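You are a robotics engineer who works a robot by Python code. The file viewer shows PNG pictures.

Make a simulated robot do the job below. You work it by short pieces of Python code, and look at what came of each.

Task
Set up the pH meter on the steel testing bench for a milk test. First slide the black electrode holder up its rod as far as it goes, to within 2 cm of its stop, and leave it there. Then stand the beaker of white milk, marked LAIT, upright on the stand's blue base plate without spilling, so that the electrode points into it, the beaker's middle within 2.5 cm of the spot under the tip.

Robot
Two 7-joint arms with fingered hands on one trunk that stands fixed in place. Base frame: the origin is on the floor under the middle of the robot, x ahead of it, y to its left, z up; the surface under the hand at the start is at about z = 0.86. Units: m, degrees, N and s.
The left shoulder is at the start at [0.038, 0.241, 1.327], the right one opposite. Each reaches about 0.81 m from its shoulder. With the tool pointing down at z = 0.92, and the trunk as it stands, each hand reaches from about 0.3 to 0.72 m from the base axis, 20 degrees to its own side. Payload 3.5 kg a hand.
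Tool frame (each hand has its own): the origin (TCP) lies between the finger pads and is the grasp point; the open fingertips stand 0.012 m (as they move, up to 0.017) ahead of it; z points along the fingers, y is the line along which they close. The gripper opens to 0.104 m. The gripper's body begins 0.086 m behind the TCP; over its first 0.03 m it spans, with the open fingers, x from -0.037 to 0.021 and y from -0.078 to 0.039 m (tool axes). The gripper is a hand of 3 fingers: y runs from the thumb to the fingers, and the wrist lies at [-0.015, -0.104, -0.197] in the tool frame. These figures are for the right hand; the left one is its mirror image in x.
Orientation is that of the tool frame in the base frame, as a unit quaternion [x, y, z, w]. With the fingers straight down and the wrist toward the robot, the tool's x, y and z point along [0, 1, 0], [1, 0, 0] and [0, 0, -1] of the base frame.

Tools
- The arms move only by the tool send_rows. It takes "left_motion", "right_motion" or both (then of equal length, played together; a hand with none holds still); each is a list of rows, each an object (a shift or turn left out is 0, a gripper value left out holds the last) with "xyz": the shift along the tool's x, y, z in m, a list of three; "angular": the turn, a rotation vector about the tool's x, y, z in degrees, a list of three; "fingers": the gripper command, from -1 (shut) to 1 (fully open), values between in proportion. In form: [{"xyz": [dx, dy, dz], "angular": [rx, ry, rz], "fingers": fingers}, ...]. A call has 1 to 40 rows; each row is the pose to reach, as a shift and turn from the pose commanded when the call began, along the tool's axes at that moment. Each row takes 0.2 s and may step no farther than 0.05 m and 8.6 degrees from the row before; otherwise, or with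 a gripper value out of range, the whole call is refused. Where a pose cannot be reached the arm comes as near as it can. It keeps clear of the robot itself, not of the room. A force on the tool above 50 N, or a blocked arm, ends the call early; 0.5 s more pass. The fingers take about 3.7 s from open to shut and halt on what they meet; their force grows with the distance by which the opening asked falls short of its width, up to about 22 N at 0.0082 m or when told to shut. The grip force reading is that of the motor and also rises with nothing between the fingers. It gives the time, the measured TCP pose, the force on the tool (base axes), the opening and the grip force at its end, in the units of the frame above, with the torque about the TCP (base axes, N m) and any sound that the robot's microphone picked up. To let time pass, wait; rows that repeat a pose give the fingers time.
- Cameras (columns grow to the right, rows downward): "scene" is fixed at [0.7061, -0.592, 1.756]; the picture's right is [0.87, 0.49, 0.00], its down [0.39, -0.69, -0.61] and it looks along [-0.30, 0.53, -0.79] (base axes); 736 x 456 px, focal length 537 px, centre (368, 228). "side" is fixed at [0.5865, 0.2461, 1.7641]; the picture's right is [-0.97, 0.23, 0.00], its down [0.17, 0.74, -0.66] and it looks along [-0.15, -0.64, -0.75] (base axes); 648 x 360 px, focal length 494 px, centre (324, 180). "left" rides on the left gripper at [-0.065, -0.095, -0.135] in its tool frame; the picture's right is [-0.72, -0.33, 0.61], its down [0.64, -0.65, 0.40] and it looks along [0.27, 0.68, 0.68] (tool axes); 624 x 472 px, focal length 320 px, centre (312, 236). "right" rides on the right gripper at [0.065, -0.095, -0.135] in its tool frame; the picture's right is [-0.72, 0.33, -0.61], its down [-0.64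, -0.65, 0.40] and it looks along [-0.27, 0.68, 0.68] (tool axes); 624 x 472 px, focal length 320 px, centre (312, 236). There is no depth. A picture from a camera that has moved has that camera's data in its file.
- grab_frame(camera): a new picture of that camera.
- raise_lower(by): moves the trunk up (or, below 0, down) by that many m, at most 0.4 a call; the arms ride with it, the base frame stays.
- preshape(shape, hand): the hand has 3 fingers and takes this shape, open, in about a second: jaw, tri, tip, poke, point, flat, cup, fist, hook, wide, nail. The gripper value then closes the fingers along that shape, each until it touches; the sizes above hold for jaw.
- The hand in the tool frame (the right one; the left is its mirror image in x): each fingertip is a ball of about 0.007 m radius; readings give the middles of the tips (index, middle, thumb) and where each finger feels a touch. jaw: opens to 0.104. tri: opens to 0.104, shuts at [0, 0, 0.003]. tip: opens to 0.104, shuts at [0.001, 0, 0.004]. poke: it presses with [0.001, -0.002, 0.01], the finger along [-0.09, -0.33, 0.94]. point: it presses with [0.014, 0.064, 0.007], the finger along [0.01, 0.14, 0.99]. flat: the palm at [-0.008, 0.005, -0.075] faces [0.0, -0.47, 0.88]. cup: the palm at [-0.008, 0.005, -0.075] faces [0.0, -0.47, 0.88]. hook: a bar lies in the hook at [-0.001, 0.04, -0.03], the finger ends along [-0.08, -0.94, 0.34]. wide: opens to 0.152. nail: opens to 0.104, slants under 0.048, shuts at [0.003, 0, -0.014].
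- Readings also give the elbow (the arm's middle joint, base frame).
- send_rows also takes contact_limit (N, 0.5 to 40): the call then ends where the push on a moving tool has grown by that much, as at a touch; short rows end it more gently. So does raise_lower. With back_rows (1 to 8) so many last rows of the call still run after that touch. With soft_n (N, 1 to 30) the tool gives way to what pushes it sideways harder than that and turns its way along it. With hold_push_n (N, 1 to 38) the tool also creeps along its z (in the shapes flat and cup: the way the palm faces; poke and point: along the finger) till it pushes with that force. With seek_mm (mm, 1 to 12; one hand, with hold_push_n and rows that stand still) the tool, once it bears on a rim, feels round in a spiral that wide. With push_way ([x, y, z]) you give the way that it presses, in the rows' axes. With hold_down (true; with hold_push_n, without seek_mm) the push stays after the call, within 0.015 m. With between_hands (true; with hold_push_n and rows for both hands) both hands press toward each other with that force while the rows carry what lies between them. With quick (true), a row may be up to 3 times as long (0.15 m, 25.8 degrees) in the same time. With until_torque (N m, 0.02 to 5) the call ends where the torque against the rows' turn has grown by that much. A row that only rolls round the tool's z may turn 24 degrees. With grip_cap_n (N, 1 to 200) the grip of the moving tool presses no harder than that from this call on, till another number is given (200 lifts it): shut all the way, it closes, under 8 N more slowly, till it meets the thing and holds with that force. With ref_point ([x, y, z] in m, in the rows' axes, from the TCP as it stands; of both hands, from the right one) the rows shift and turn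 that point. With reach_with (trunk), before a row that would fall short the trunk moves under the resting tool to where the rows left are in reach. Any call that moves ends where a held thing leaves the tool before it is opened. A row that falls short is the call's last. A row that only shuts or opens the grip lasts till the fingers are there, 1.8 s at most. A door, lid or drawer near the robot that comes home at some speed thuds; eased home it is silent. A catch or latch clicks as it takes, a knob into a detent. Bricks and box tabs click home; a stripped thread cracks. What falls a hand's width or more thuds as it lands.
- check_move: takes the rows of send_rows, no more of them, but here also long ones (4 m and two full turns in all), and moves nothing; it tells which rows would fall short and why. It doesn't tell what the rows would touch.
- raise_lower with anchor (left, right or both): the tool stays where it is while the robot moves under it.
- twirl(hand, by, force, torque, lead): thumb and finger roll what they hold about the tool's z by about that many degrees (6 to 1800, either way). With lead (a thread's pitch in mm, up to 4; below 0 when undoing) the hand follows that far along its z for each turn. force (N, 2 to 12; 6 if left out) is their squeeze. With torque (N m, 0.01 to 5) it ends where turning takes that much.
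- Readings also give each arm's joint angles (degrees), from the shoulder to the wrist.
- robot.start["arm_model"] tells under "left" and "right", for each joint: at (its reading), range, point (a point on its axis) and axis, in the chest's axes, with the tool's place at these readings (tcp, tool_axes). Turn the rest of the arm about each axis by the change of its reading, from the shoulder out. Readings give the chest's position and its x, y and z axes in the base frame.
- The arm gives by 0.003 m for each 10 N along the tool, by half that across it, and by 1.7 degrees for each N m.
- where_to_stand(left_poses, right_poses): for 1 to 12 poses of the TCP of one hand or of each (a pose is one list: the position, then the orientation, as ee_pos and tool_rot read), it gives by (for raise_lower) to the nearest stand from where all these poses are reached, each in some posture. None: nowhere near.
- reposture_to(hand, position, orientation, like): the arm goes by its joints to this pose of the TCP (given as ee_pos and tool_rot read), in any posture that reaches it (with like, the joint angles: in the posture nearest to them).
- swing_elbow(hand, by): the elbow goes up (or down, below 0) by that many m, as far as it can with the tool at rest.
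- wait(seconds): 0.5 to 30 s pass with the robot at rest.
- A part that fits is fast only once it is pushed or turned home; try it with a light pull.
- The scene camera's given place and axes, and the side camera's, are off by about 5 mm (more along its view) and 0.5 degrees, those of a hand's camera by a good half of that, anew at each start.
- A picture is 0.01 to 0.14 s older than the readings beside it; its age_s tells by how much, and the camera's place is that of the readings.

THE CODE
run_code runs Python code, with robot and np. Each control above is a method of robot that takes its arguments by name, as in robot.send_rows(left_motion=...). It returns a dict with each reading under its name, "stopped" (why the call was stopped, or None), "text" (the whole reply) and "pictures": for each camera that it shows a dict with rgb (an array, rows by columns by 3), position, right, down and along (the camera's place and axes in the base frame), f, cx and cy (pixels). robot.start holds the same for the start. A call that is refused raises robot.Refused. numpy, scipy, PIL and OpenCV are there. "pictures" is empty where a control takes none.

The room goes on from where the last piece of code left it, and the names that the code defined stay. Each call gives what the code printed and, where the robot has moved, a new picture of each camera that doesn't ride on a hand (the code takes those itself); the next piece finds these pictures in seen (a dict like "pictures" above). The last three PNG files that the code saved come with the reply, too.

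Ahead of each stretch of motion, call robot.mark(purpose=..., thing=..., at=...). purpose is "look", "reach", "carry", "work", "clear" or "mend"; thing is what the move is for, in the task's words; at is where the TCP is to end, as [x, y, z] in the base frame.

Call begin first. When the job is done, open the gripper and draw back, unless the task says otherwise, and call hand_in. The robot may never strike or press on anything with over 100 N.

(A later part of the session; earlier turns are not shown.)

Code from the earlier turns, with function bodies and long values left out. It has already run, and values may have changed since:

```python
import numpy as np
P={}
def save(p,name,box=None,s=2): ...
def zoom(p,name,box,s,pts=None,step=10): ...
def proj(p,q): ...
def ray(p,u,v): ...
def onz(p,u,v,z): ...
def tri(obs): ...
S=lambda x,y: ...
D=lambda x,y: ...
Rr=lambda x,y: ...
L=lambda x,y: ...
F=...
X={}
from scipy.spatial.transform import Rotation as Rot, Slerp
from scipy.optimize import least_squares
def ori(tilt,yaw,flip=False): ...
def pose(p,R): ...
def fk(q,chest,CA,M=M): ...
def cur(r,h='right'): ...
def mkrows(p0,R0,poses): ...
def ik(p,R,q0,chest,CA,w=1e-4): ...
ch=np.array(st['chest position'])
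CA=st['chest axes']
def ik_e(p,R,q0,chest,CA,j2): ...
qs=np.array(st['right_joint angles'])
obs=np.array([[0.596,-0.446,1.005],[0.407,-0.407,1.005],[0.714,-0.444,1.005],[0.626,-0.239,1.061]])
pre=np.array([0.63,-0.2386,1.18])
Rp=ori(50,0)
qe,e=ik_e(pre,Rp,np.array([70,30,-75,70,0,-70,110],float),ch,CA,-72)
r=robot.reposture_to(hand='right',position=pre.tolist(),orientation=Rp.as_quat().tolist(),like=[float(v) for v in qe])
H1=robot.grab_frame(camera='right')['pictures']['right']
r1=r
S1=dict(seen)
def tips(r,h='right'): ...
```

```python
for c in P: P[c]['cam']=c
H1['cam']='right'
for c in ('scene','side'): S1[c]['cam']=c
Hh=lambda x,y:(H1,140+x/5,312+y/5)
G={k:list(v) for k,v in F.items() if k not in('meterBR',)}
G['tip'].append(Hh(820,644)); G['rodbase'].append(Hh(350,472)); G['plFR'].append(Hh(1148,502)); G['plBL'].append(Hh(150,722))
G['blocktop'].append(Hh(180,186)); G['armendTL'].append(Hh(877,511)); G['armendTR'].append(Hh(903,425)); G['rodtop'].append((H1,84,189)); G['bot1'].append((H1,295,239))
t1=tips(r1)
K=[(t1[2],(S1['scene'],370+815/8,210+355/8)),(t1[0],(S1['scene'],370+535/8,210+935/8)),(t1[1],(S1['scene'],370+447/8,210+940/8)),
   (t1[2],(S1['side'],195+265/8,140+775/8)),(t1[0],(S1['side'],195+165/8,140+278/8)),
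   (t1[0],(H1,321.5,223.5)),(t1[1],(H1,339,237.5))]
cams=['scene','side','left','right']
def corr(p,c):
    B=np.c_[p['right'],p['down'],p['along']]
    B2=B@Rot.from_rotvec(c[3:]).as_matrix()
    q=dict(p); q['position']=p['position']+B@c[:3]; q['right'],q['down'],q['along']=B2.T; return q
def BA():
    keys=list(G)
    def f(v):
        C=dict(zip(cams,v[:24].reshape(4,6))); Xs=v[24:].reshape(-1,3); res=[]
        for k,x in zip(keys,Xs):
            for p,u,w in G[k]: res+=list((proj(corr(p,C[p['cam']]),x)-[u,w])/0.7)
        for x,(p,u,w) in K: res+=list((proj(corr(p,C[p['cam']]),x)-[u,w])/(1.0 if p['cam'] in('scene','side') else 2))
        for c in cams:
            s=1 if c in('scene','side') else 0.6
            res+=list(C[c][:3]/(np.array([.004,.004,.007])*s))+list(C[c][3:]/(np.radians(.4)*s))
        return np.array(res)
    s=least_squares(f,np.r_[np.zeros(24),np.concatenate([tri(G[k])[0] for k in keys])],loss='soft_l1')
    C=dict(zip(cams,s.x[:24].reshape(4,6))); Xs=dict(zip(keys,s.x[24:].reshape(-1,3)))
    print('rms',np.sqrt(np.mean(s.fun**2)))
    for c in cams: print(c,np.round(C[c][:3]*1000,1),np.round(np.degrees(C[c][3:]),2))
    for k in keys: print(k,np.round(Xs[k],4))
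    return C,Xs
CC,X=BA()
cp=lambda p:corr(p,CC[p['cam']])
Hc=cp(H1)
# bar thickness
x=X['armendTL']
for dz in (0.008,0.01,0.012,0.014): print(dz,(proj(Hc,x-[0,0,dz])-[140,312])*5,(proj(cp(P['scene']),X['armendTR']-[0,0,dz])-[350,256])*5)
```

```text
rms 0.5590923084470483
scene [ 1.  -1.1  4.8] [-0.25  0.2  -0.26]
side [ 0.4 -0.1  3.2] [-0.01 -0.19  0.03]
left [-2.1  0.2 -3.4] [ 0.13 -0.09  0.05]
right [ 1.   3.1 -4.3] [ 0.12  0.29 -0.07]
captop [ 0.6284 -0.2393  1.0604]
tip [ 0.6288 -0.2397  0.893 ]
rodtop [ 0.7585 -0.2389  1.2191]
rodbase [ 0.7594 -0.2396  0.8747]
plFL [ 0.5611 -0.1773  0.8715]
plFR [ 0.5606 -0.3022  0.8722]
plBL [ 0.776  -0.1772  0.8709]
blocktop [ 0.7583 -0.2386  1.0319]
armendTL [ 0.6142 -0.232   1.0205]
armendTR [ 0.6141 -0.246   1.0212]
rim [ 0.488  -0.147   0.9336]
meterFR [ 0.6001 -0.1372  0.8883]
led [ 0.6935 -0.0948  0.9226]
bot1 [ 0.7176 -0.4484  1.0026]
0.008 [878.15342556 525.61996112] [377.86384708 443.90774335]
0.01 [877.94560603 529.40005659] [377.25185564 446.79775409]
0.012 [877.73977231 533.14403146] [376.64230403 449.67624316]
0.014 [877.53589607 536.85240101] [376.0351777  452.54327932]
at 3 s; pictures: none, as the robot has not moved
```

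```python
def ease(n): 
    t=np.arange(1,n+1)/n; return 0.5-0.5*np.cos(np.pi*t)
def seg(pa,Ra,pb,Rb,n,f=None):
    sl=Slerp([0,1],Rot.concatenate([Ra,Rb])); pa=np.asarray(pa,float); pb=np.asarray(pb,float)
    return [(pa+(pb-pa)*s,sl(min(s,1)),f) for s in ease(n)]
def show(r,h='right'):
    print('\n'.join(l for l in r['text'].split('\n') if not l.startswith('left' if h=='right' else 'right')))
pc,Rc=pre.copy(),Rp
g=np.array([0.667,-0.239,1.016]); Rg=ori(61,0)
ps=seg(pc,Rc,g,Rg,11,-0.1)
t=robot.check_move(right_motion=mkrows(pc,Rc,ps+[(g+[0,0,z],Rg) for z in (0.05,0.1,0.15,0.19)]))['text']; print(t)
assert 'fall short' not in t
r=robot.send_rows(right_motion=mkrows(pc,Rc,ps)); show(r); pc,Rc=g.copy(),Rg
def hand(c='right'):
    p=robot.grab_frame(camera=c)['pictures'][c]; p['cam']=c; return p
H2=hand(); zoom(cp(H2),'a.png',(0,0,624,472),2,pts=list(X.values()),step=20)
zoom(cp(hand('scene')),'b.png',(380,250,580,440),6,pts=tips(r))
zoom(cp(hand('side')),'c.png',(120,180,320,340),6,pts=tips(r))
```

```text
every row is in reach
right fingertips at the last pose, as now bent (base frame): [[0.674, -0.297, 1.206], [0.659, -0.298, 1.197], [0.668, -0.18, 1.204]]
clock: 5.5
right_ee_pos: [0.6659, -0.2379, 1.0173]
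right_tool_rot: [0.967, -0.002, 0.254, 0.002]
right_force: [-0.6, -1.1, 0.4]
right_moment: [-0.02, -0.02, 0.02]
right_gripper_width: 0.0476
right_grip_force: 0.0
right_shape: jaw
right_fingertips: [[0.006, 0.0302, 0.0038], [-0.0116, 0.0304, 0.004], [0.0005, -0.0326, 0.0035]]
right_joint angles: [71.0, 12.4, -74.9, 51.0, 21.3, -88.9, 140.1]
right_elbow: [0.3212, -0.2796, 1.2186]
right joints allow a turn about the tool's z of: [20.0, -190.0]
trunk travel left (down, up): [-0.422, 0.332]
chest position: [0.0177, 0.0001, 1.3272]
chest axes: [[0.9987, 0.0, -0.0511], [0.0, 1.0, 0.0], [0.0511, 0.0, 0.9987]]
at 6 s; pictures: scene, side, a.png, b.png, c.png
```

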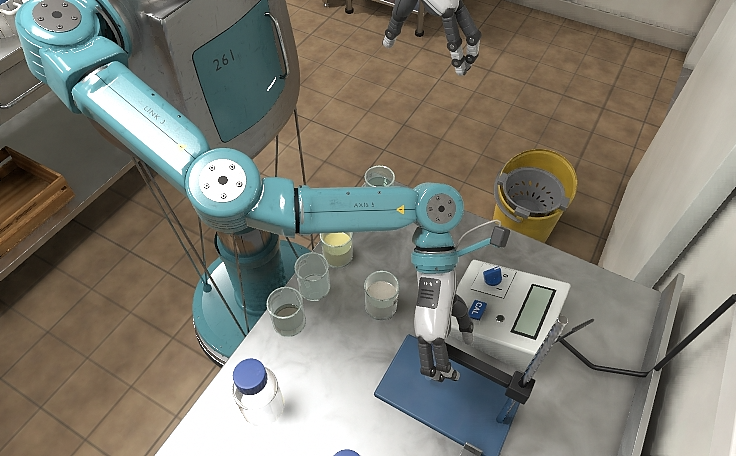

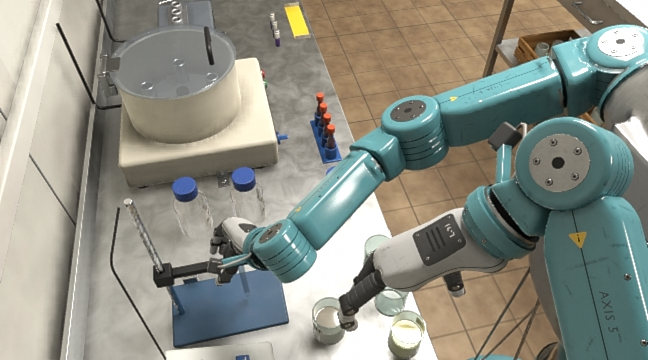

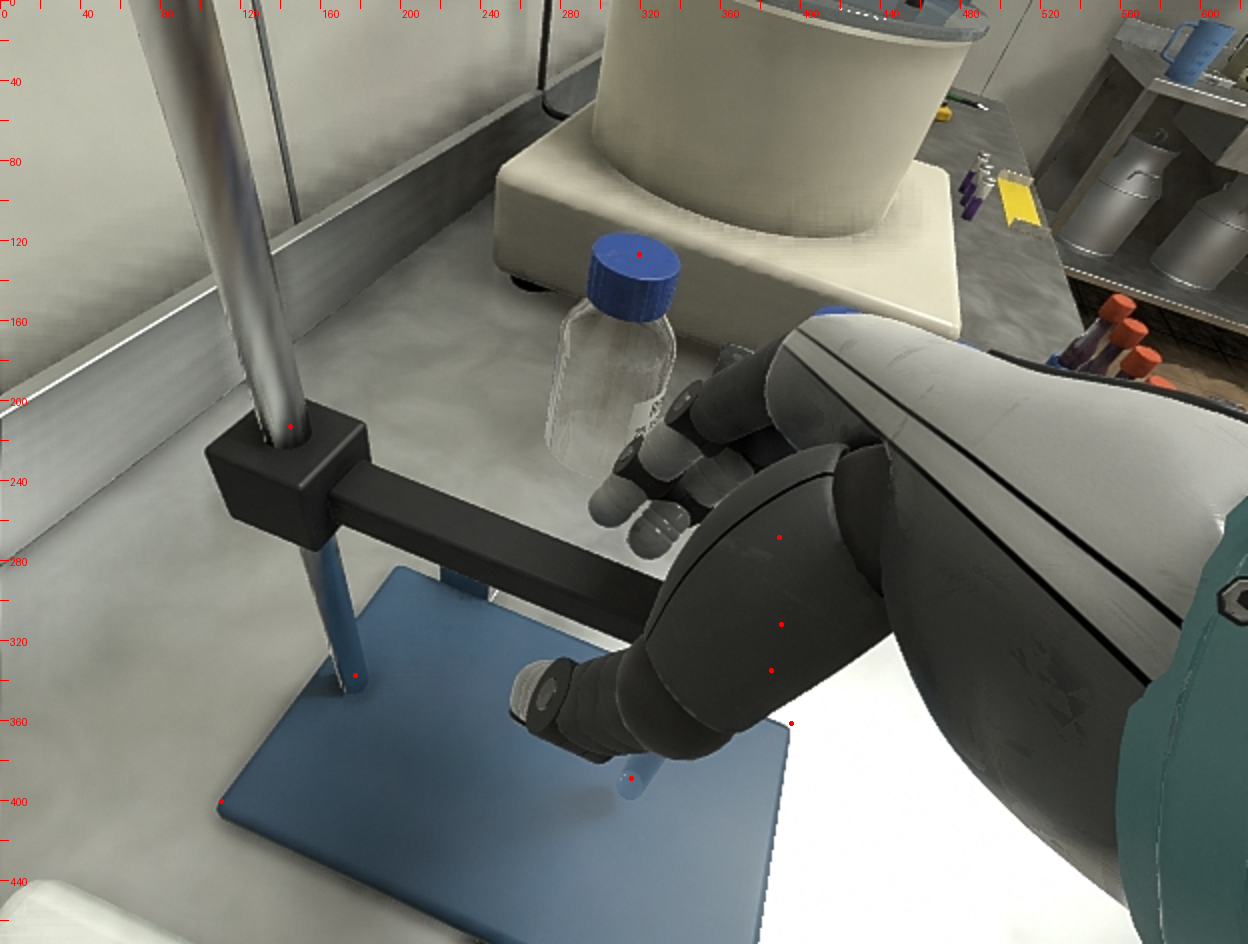

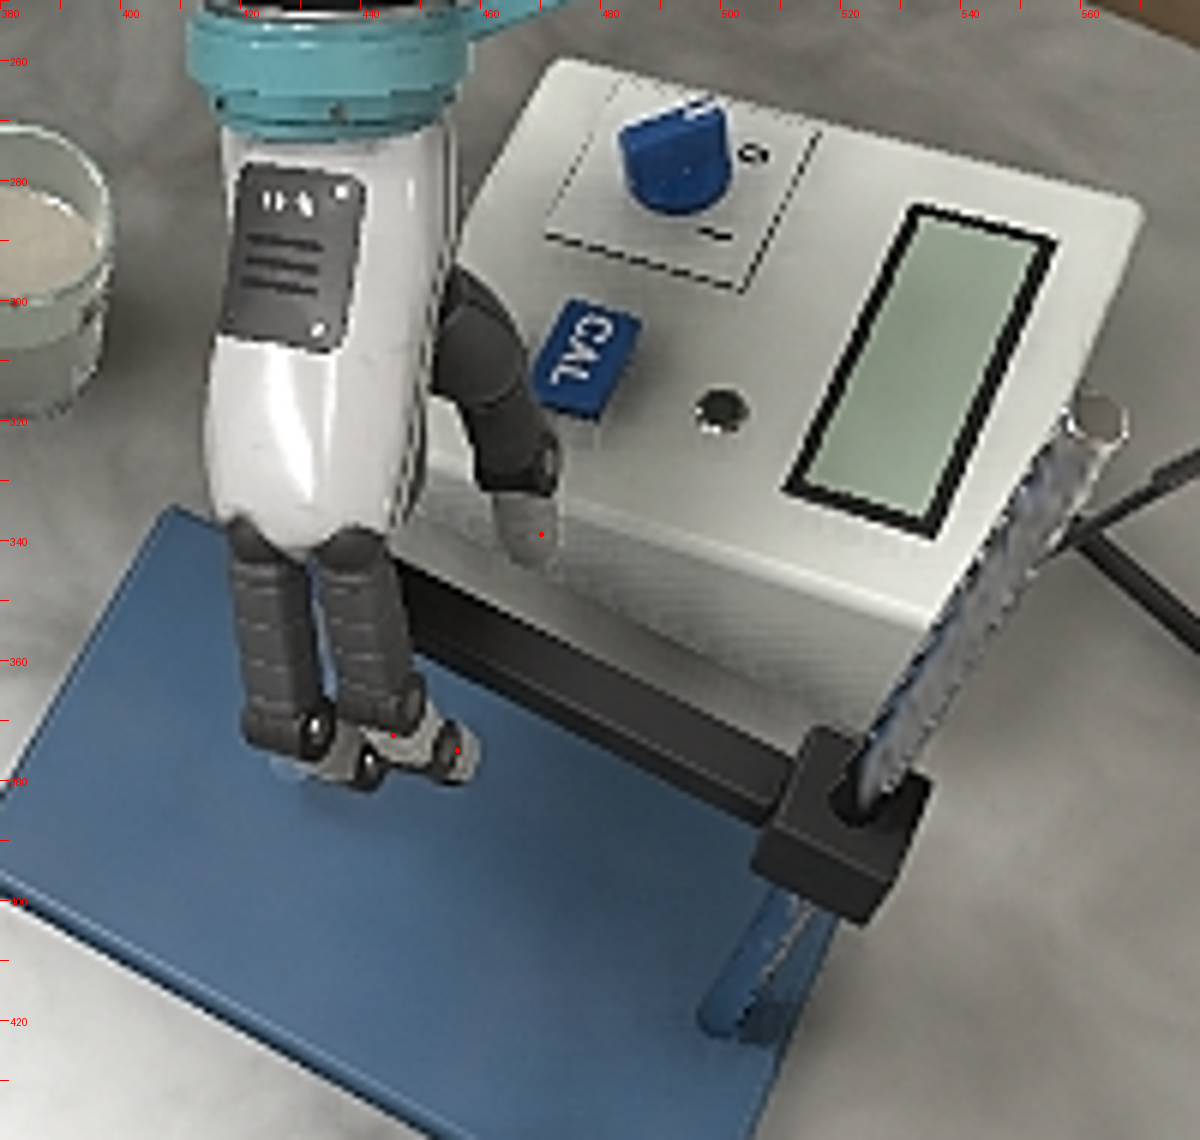

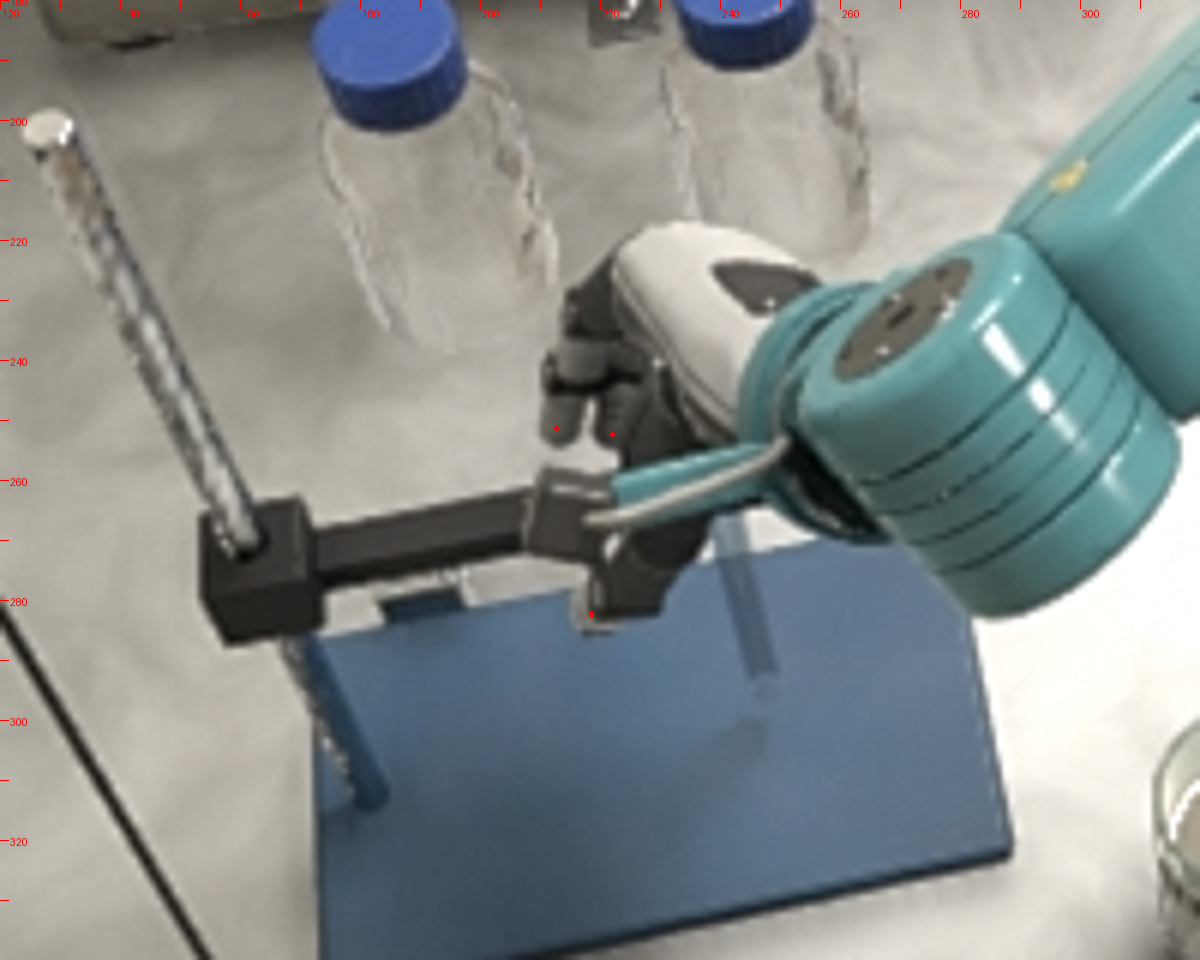

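```python
r=robot.send_rows(right_motion=[{'fingers':-1}],grip_cap_n=18); show(r)
print(np.round(tips(r),4))
H3=hand(); zoom(cp(H3),'a.png',(80,160,440,420),3.5,step=20)
```

```text
clock: 8.0
right_ee_pos: [0.6658, -0.238, 1.0171]
right_tool_rot: [0.968, -0.002, 0.251, 0.001]
right_force: [2.0, -0.6, -0.3]
right_mean force: [-0.06, -0.3, 0.32]
right_moment: [-0.04, 0.01, 0.01]
right_gripper_width: 0.0104
right_grip_force: 18.0
right_shape: jaw
right_fingertips: [[0.0059, 0.0132, 0.0046], [-0.0115, 0.0131, 0.0038], [0.0001, -0.0121, 0.0025]]
right_touch: [[0.0063, 0.0089, 0.0039], [-0.0111, 0.0088, 0.004], [0.0, -0.007, 0.0036]]
right_joint angles: [71.1, 12.2, -74.8, 50.6, 21.5, -88.9, 139.7]
right_elbow: [0.3192, -0.2747, 1.2212]
right joints allow a turn about the tool's z of: [20.0, -190.0]
trunk travel left (down, up): [-0.422, 0.332]
chest position: [0.0177, -0.0001, 1.3272]
chest axes: [[0.9987, 0.0, -0.0511], [0.0, 1.0, 0.0002], [0.0511, -0.0002, 0.9987]]
[[ 0.6731 -0.2512  1.016 ]
 [ 0.6575 -0.2511  1.0082]
 [ 0.6672 -0.2259  1.015 ]]
at 8 s; pictures: scene, side, a.png
```

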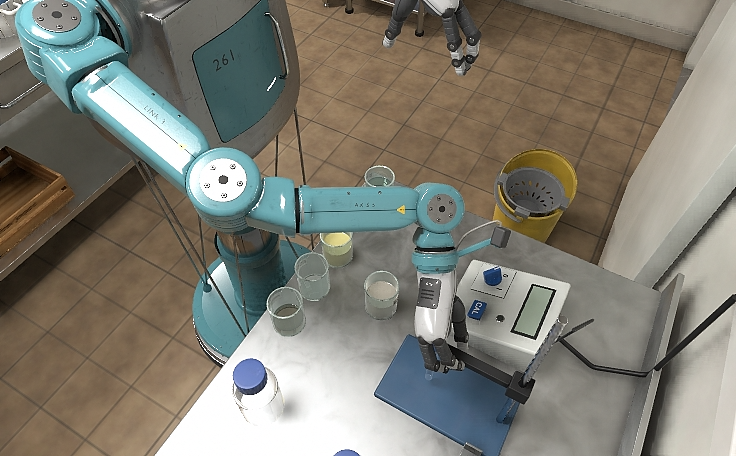

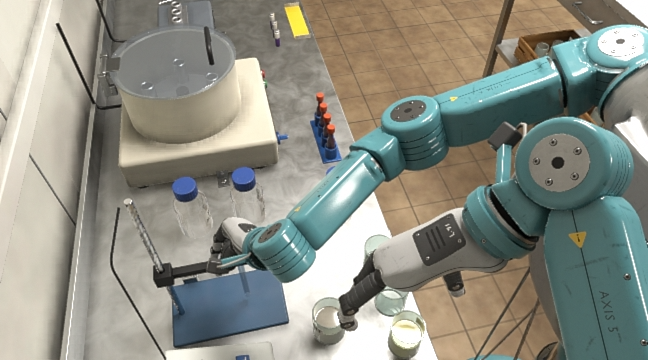

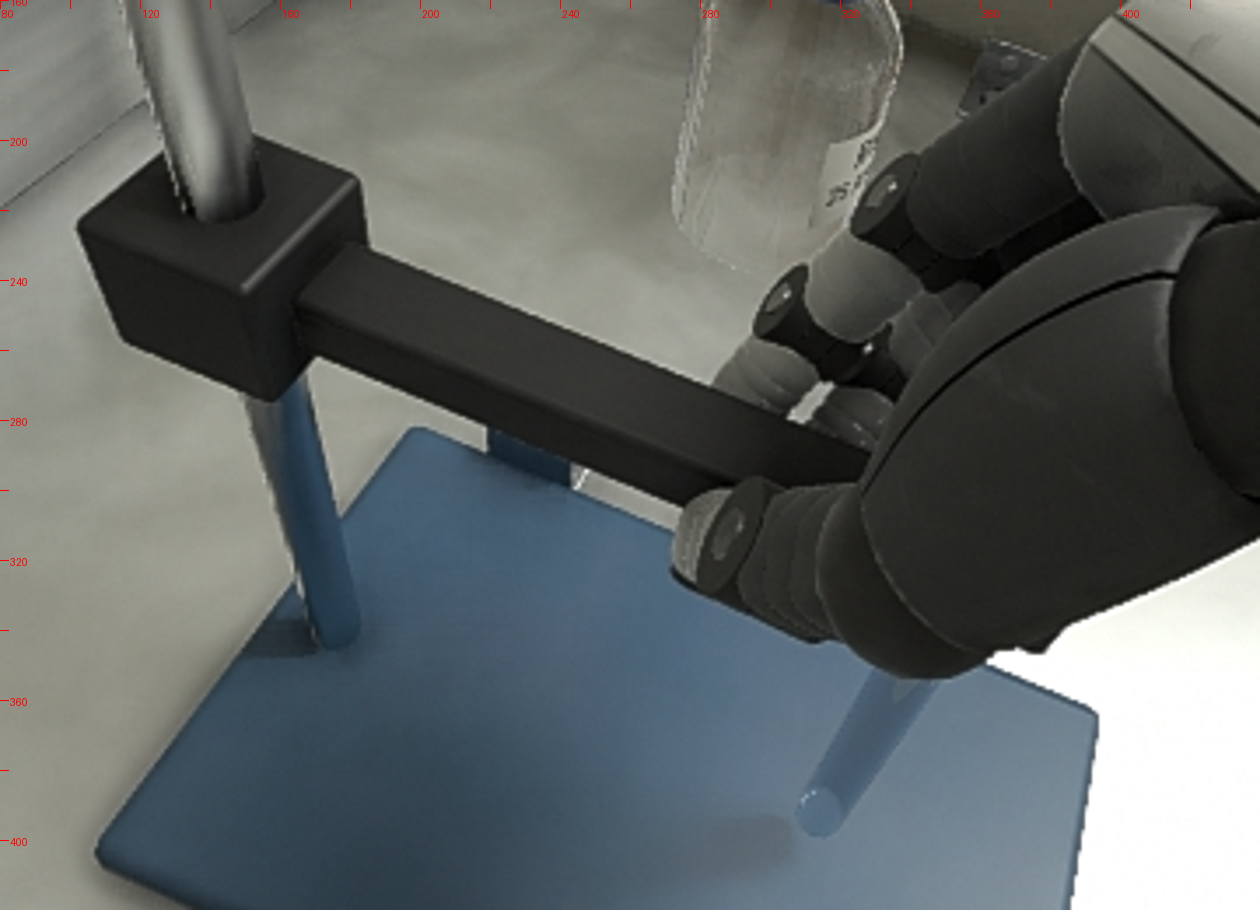

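```python
robot.mark(purpose='work',thing='black electrode holder',at=[0.667,-0.239,1.19])
ps=[(pc+[0,0,0.005*i],Rc) for i in range(1,13)]
r=robot.send_rows(right_motion=mkrows(pc,Rc,ps),contact_limit=14); show(r); print(r['stopped'])
H4=hand(); zoom(cp(H4),'a.png',(0,0,624,472),2,step=20)
```

```text
clock: 10.9
right_ee_pos: [0.6663, -0.2398, 1.0773]
right_tool_rot: [0.968, -0.003, 0.249, 0.001]
right_force: [-4.2, 0.3, -1.8]
right_moment: [-0.02, 0.06, -0.05]
right_gripper_width: 0.0102
right_grip_force: 17.9
right_shape: jaw
right_fingertips: [[0.0059, 0.0132, 0.0046], [-0.0123, 0.0134, 0.0034], [-0.0008, -0.0124, 0.003]]
right_touch: [[0.0066, 0.0082, 0.0035], [-0.0121, 0.0082, 0.0045], [-0.0009, -0.0082, 0.0029]]
right_joint angles: [76.2, 14.8, -73.7, 56.7, 24.6, -95.6, 136.9]
right_elbow: [0.328, -0.2953, 1.2469]
right joints allow a turn about the tool's z of: [30.0, -190.0]
trunk travel left (down, up): [-0.422, 0.332]
chest position: [0.0172, -0.0005, 1.3288]
chest axes: [[0.9987, 0.0, -0.0504], [0.0, 1.0, 0.0], [0.0504, 0.0, 0.9987]]
None
at 11 s; pictures: scene, side, a.png
```

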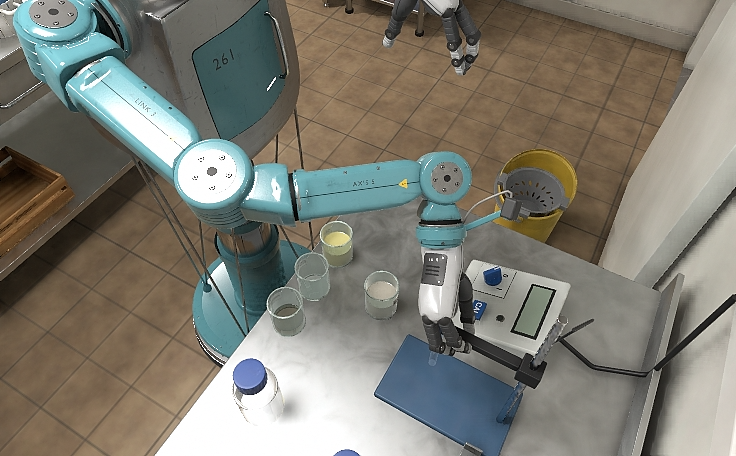

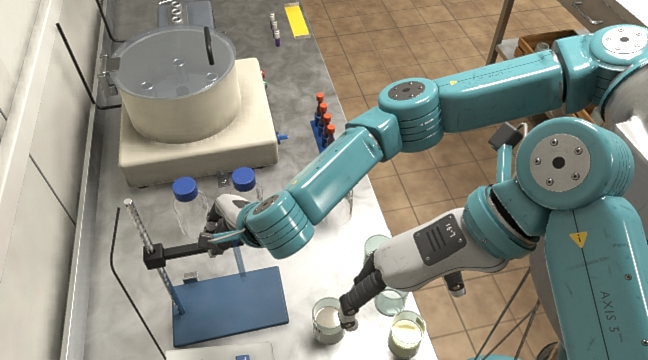

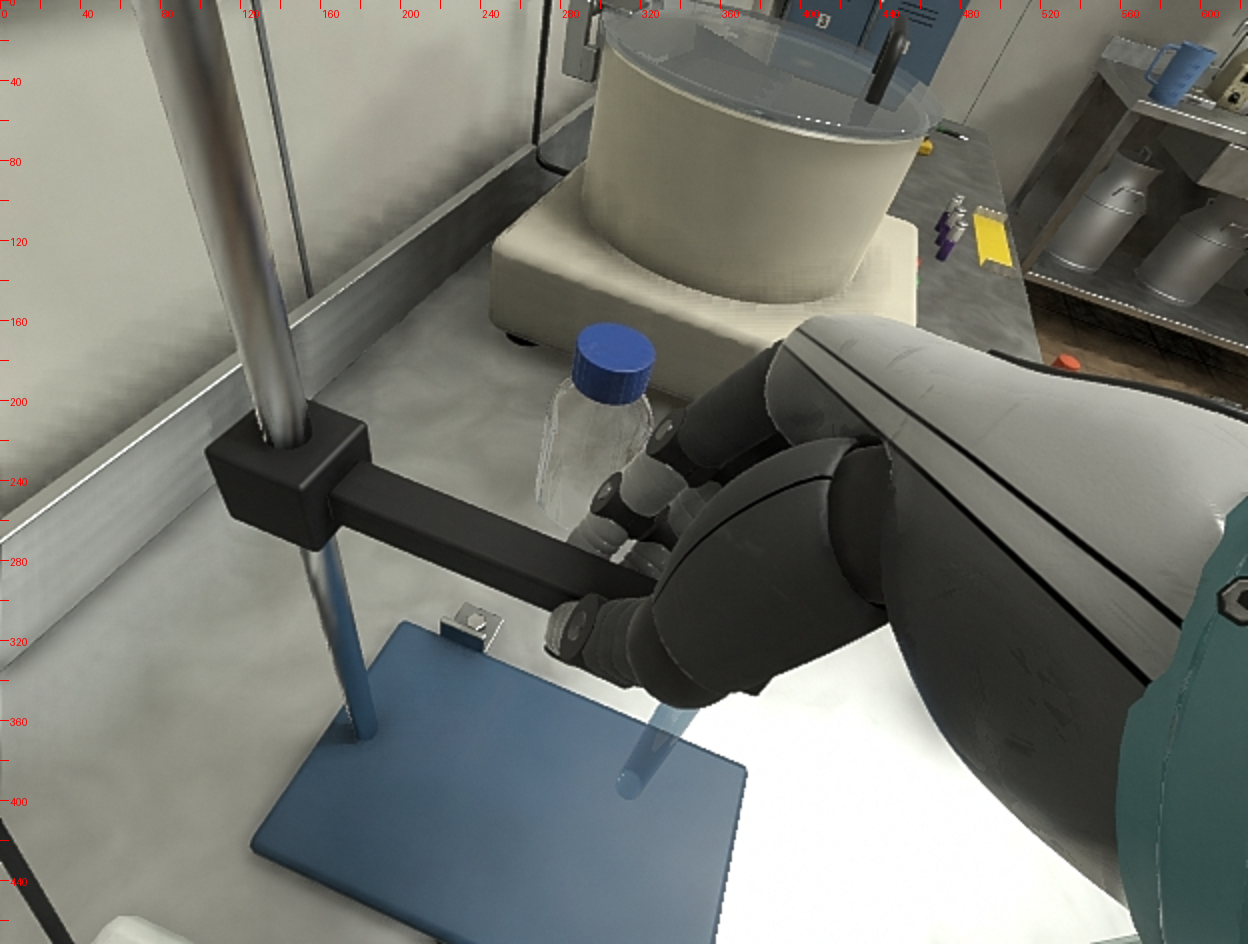

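```python
pc=pc+[0,0,0.06]
ps=[(pc+[-min(0.0008,0.0002*i),0,0.004*i],Rc) for i in range(1,32)]
r=robot.send_rows(right_motion=mkrows(pc,Rc,ps),contact_limit=6); show(r); print(r['stopped'])
H5=hand(); zoom(cp(H5),'a.png',(0,0,624,472),2,step=20)
```

```text
clock: 15.0
right_ee_pos: [0.6661, -0.2392, 1.1377]
right_tool_rot: [0.968, -0.003, 0.249, 0.002]
right_force: [-1.4, -2.2, -5.9]
right_moment: [-0.06, 0.03, -0.02]
right_gripper_width: 0.0104
right_grip_force: 17.9
right_shape: jaw
right_fingertips: [[0.0059, 0.0132, 0.0046], [-0.0108, 0.0133, 0.0042], [-0.0005, -0.0122, 0.004]]
right_touch: [[0.0062, 0.0085, 0.0044], [-0.0109, 0.0096, 0.0036], [-0.0005, -0.0078, 0.0032]]
right_joint angles: [81.9, 16.1, -72.7, 60.4, 27.5, -101.5, 134.1]
right_elbow: [0.3316, -0.2987, 1.2767]
right joints allow a turn about the tool's z of: [30.0, -130.0]
trunk travel left (down, up): [-0.421, 0.333]
chest position: [0.0197, 0.0005, 1.3272]
chest axes: [[0.9987, 0.0, -0.0516], [0.0, 1.0, 0.0004], [0.0516, -0.0004, 0.9987]]
stopped in row 18 (right hand): the force on the tool changed by as much as was asked; the commanded pose now lies on the row's line, as far along as the tool got
stopped in row 18 (right hand): the force on the tool changed by as much as was asked; the commanded pose now lies on the row's line, as far along as the tool got
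at 15 s; pictures: scene, side, a.png
```

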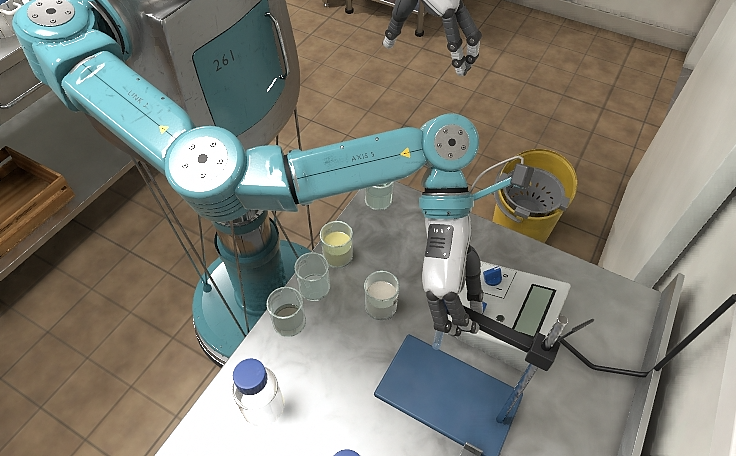

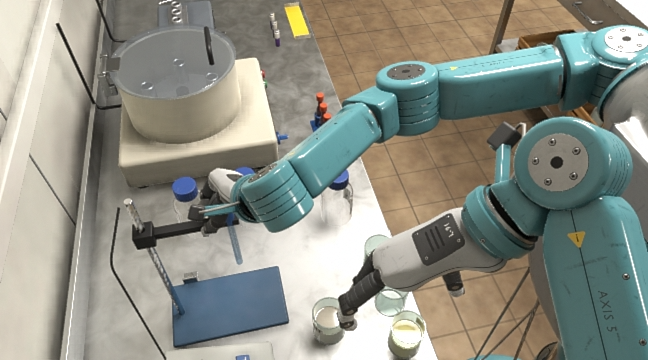

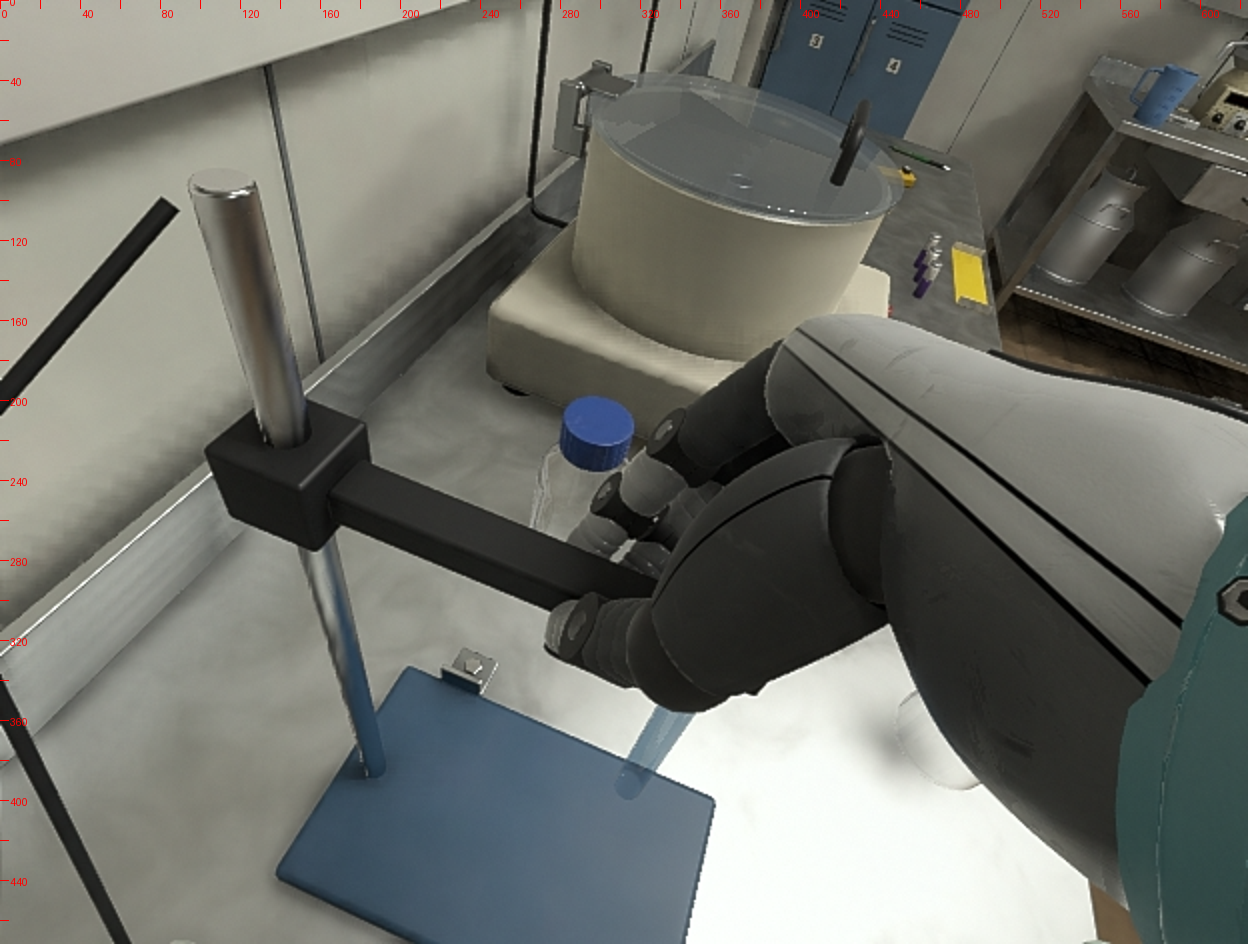

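```python
pc=np.array([0.6662,-0.239,1.1377])
robot.mark(purpose='work',thing='black electrode holder',at=[0.666,-0.239,1.139])
ps=[(pc+[0,0,0.0012*i],Rc) for i in range(1,9)]
r=robot.send_rows(right_motion=mkrows(pc,Rc,ps),contact_limit=7); show(r)
H6=hand(); zoom(cp(H6),'a.png',(0,0,624,472),2,step=20)
```

```text
clock: 16.6
right_ee_pos: [0.666, -0.2395, 1.1382]
right_tool_rot: [0.968, -0.003, 0.251, 0.001]
right_force: [-0.3, -1.1, -6.7]
right_moment: [-0.03, 0.02, -0.01]
right_gripper_width: 0.0097
right_grip_force: 18.0
right_shape: jaw
right_fingertips: [[0.0057, 0.0117, 0.0037], [-0.0108, 0.0133, 0.0042], [-0.0005, -0.0133, 0.0029]]
right_touch: [[0.006, 0.008, 0.0039], [-0.0107, 0.0079, 0.0032], [-0.0002, -0.0075, 0.003]]
right_joint angles: [81.8, 16.2, -72.4, 60.6, 27.3, -101.5, 134.0]
right_elbow: [0.3328, -0.2981, 1.2765]
right joints allow a turn about the tool's z of: [30.0, -130.0]
trunk travel left (down, up): [-0.421, 0.333]
chest position: [0.0197, 0.0006, 1.3272]
chest axes: [[0.9987, 0.0, -0.0517], [0.0, 1.0, 0.0003], [0.0517, -0.0003, 0.9987]]
stopped in row 6 (right hand): the force on the tool changed by as much as was asked; the commanded pose now lies on the row's line, as far along as the tool got
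at 17 s; pictures: scene, side, a.png
```

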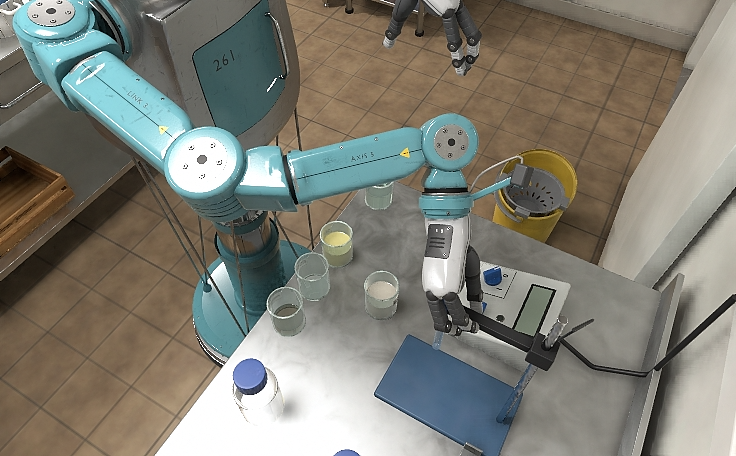

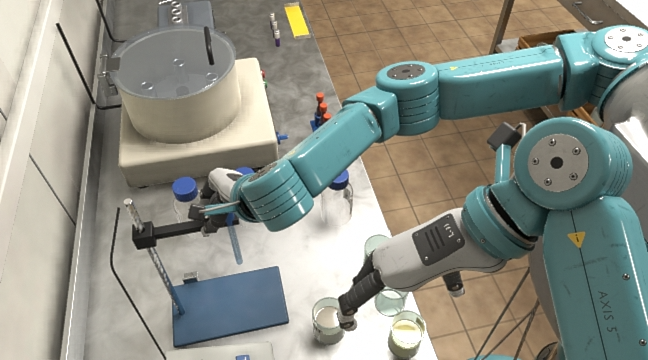

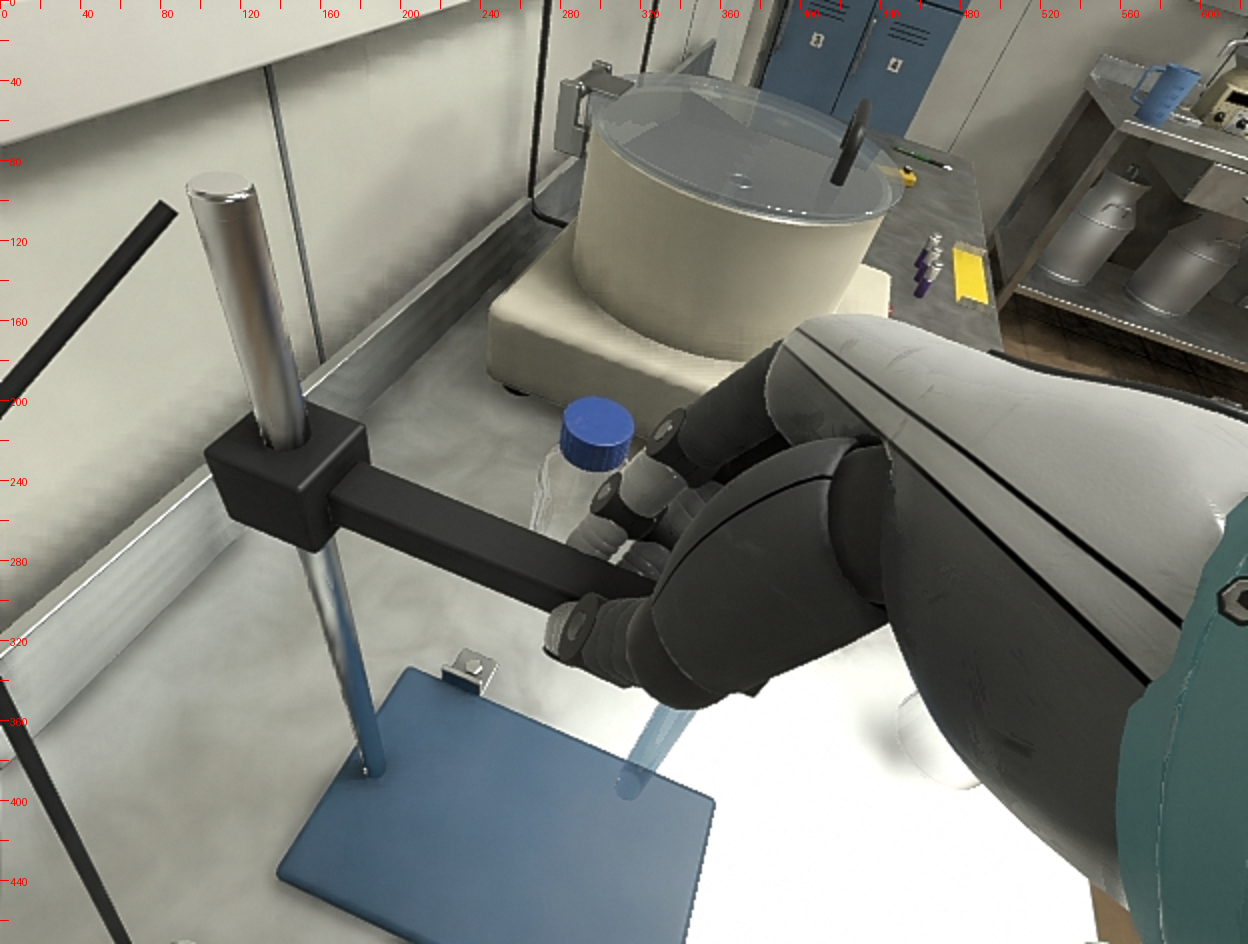

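```python
from scipy.interpolate import CubicSpline
from math import comb
def bez(pts,n):
    pts=np.array(pts,float); k=len(pts)-1; t=np.linspace(0,1,400)
    c=sum(comb(k,i)*((1-t)**(k-i)*t**i)[:,None]*pts[i] for i in range(k+1))
    s=np.r_[0,np.cumsum(np.linalg.norm(np.diff(c,axis=0),axis=1))]; s/=s[-1]
    e=ease(n); return np.c_[[np.interp(e,s,c[:,j]) for j in range(3)]].T,e
pc=np.array([0.6662,-0.239,1.1382])
B=np.array([0.488,-0.147,0.909]); Rb=ori(50,20)
fw=np.array([np.cos(np.radians(20)),np.sin(np.radians(20)),0])
pb=B-0.035*fw+[0,0,0.07]
path,e=bez([pc,pc+[-0.09,0,0.035],[0.50,-0.24,1.15],[0.445,-0.165,1.08],pb],17)
sl=Slerp([0,1],Rot.concatenate([Rc,Rb]))
sm=lambda x:(lambda u:u*u*(3-2*u))(np.clip(x,0,1))
ps=[(p,sl(sm((s-0.15)/0.8)),1) for p,s in zip(path,e)]
print(np.round(path,3))
t=robot.check_move(right_motion=mkrows(pc,Rc,ps+[(B,Rb),(B+[0,0,0.03],Rb),([0.6285,-0.239,0.94],Rb),([0.6285,-0.239,0.92],Rb)]))['text']; print(t)
assert 'fall short' not in t
robot.mark(purpose='clear',thing='black electrode holder',at=pc.tolist())
r=robot.send_rows(right_motion=[{'fingers':-0.15}]); show(r)
H7=hand(); zoom(cp(H7),'a.png',(0,0,624,472),2,step=20)
```

```text
[[ 0.663 -0.239  1.139]
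 [ 0.655 -0.239  1.142]
 [ 0.642 -0.239  1.146]
 [ 0.624 -0.239  1.15 ]
 [ 0.601 -0.237  1.153]
 [ 0.574 -0.234  1.151]
 [ 0.546 -0.228  1.145]
 [ 0.52  -0.219  1.132]
 [ 0.497 -0.207  1.113]
 [ 0.48  -0.195  1.092]
 [ 0.467 -0.183  1.068]
 [ 0.459 -0.173  1.044]
 [ 0.455 -0.166  1.023]
 [ 0.454 -0.162  1.004]
 [ 0.454 -0.16   0.99 ]
 [ 0.455 -0.159  0.982]
 [ 0.455 -0.159  0.979]]
every row is in reach
right fingertips at the last pose, as now bent (base frame): [[0.639, -0.248, 0.921], [0.628, -0.253, 0.91], [0.626, -0.226, 0.918]]
clock: 18.6
right_ee_pos: [0.6657, -0.2397, 1.1375]
right_tool_rot: [0.968, -0.002, 0.251, 0.0]
right_force: [0.2, 0.3, 0.4]
right_mean force: [0.09, -0.54, -1.46]
right_moment: [-0.04, 0.0, 0.0]
right_gripper_width: 0.0405
right_grip_force: 0.0
right_shape: jaw
right_fingertips: [[0.0065, 0.0294, 0.0053], [-0.0109, 0.0288, 0.0045], [-0.0007, -0.0297, 0.0028]]
right_joint angles: [81.8, 16.2, -72.4, 60.5, 27.3, -101.4, 133.9]
right_elbow: [0.3328, -0.2981, 1.2765]
right joints allow a turn about the tool's z of: [30.0, -130.0]
trunk travel left (down, up): [-0.421, 0.333]
chest position: [0.019, -0.0005, 1.3268]
chest axes: [[0.9987, 0.0, -0.0512], [0.0, 1.0, 0.0], [0.0512, 0.0, 0.9987]]
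at 19 s; pictures: scene, side, a.png
```

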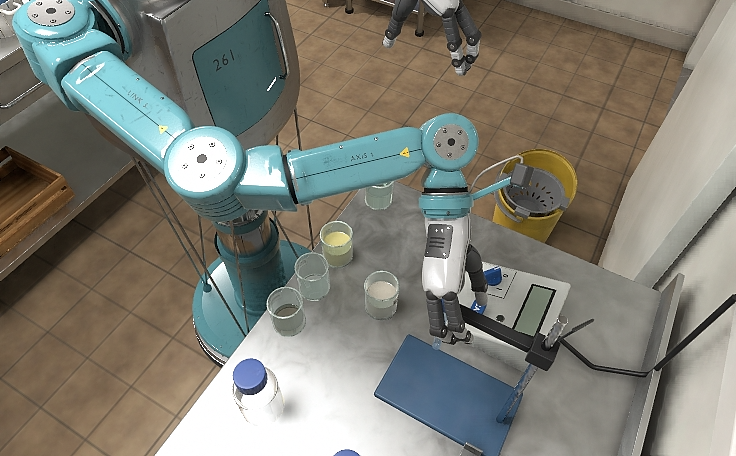

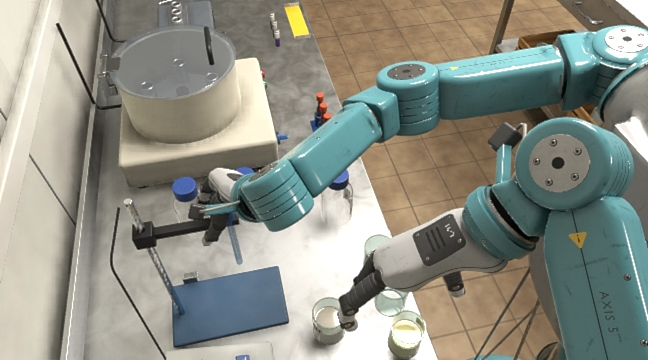

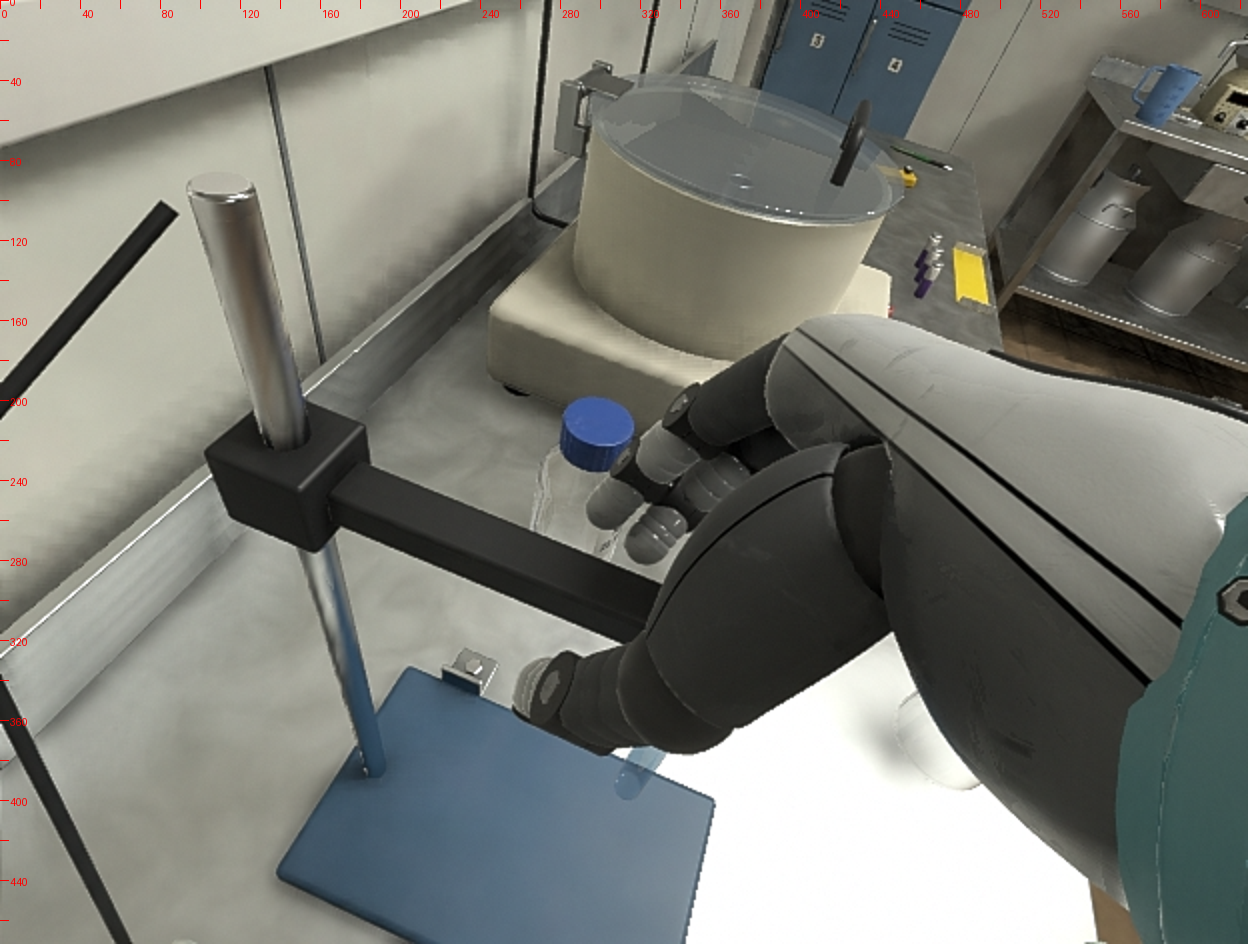

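```python
robot.mark(purpose='reach',thing='beaker of white milk marked LAIT',at=B.tolist())
r=robot.send_rows(right_motion=mkrows(pc,Rc,ps)); show(r); pc,Rc=pb.copy(),Rb
def circ(c,rad,z,n=24): return [[c[0]+rad*np.cos(a),c[1]+rad*np.sin(a),z] for a in np.linspace(0,2*np.pi,n,endpoint=False)]
ring=circ(B,0.0305,0.9336)+circ(B,0.0295,0.86)
up=[X[k]+[0,0,0.12] for k in ('captop','tip','blocktop','armendTL','armendTR')]
H8=hand(); zoom(cp(H8),'a.png',(0,0,624,472),2,pts=ring+up,step=20)
L8=hand('left'); zoom(cp(L8),'b.png',(374,0,624,340),3.5,pts=ring+up+tips(r),step=20)
S8=hand('scene'); zoom(cp(S8),'c.png',(270,180,580,400),4,pts=ring+up+tips(r))
```

```text
clock: 22.3
right_ee_pos: [0.4559, -0.1591, 0.9802]
right_tool_rot: [0.926, 0.164, 0.335, -0.06]
right_force: [-0.2, 0.2, -0.2]
right_moment: [-0.03, -0.02, 0.01]
right_gripper_width: 0.0964
right_grip_force: 0.1
right_shape: jaw
right_fingertips: [[0.0063, 0.0595, 0.0023], [-0.0118, 0.0593, 0.0045], [0.0003, -0.0607, 0.0019]]
right_joint angles: [59.2, 33.2, -96.0, 117.6, 6.7, -106.7, 168.2]
right_elbow: [0.2595, -0.3869, 1.1752]
right joints allow a turn about the tool's z of: [40.0, -170.0]
trunk travel left (down, up): [-0.421, 0.333]
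chest position: [0.0192, -0.0005, 1.3271]
chest axes: [[0.9987, 0.0, -0.0512], [0.0, 1.0, 0.0], [0.0512, 0.0, 0.9987]]
at 23 s; pictures: scene, side, a.png, b.png, c.png
```

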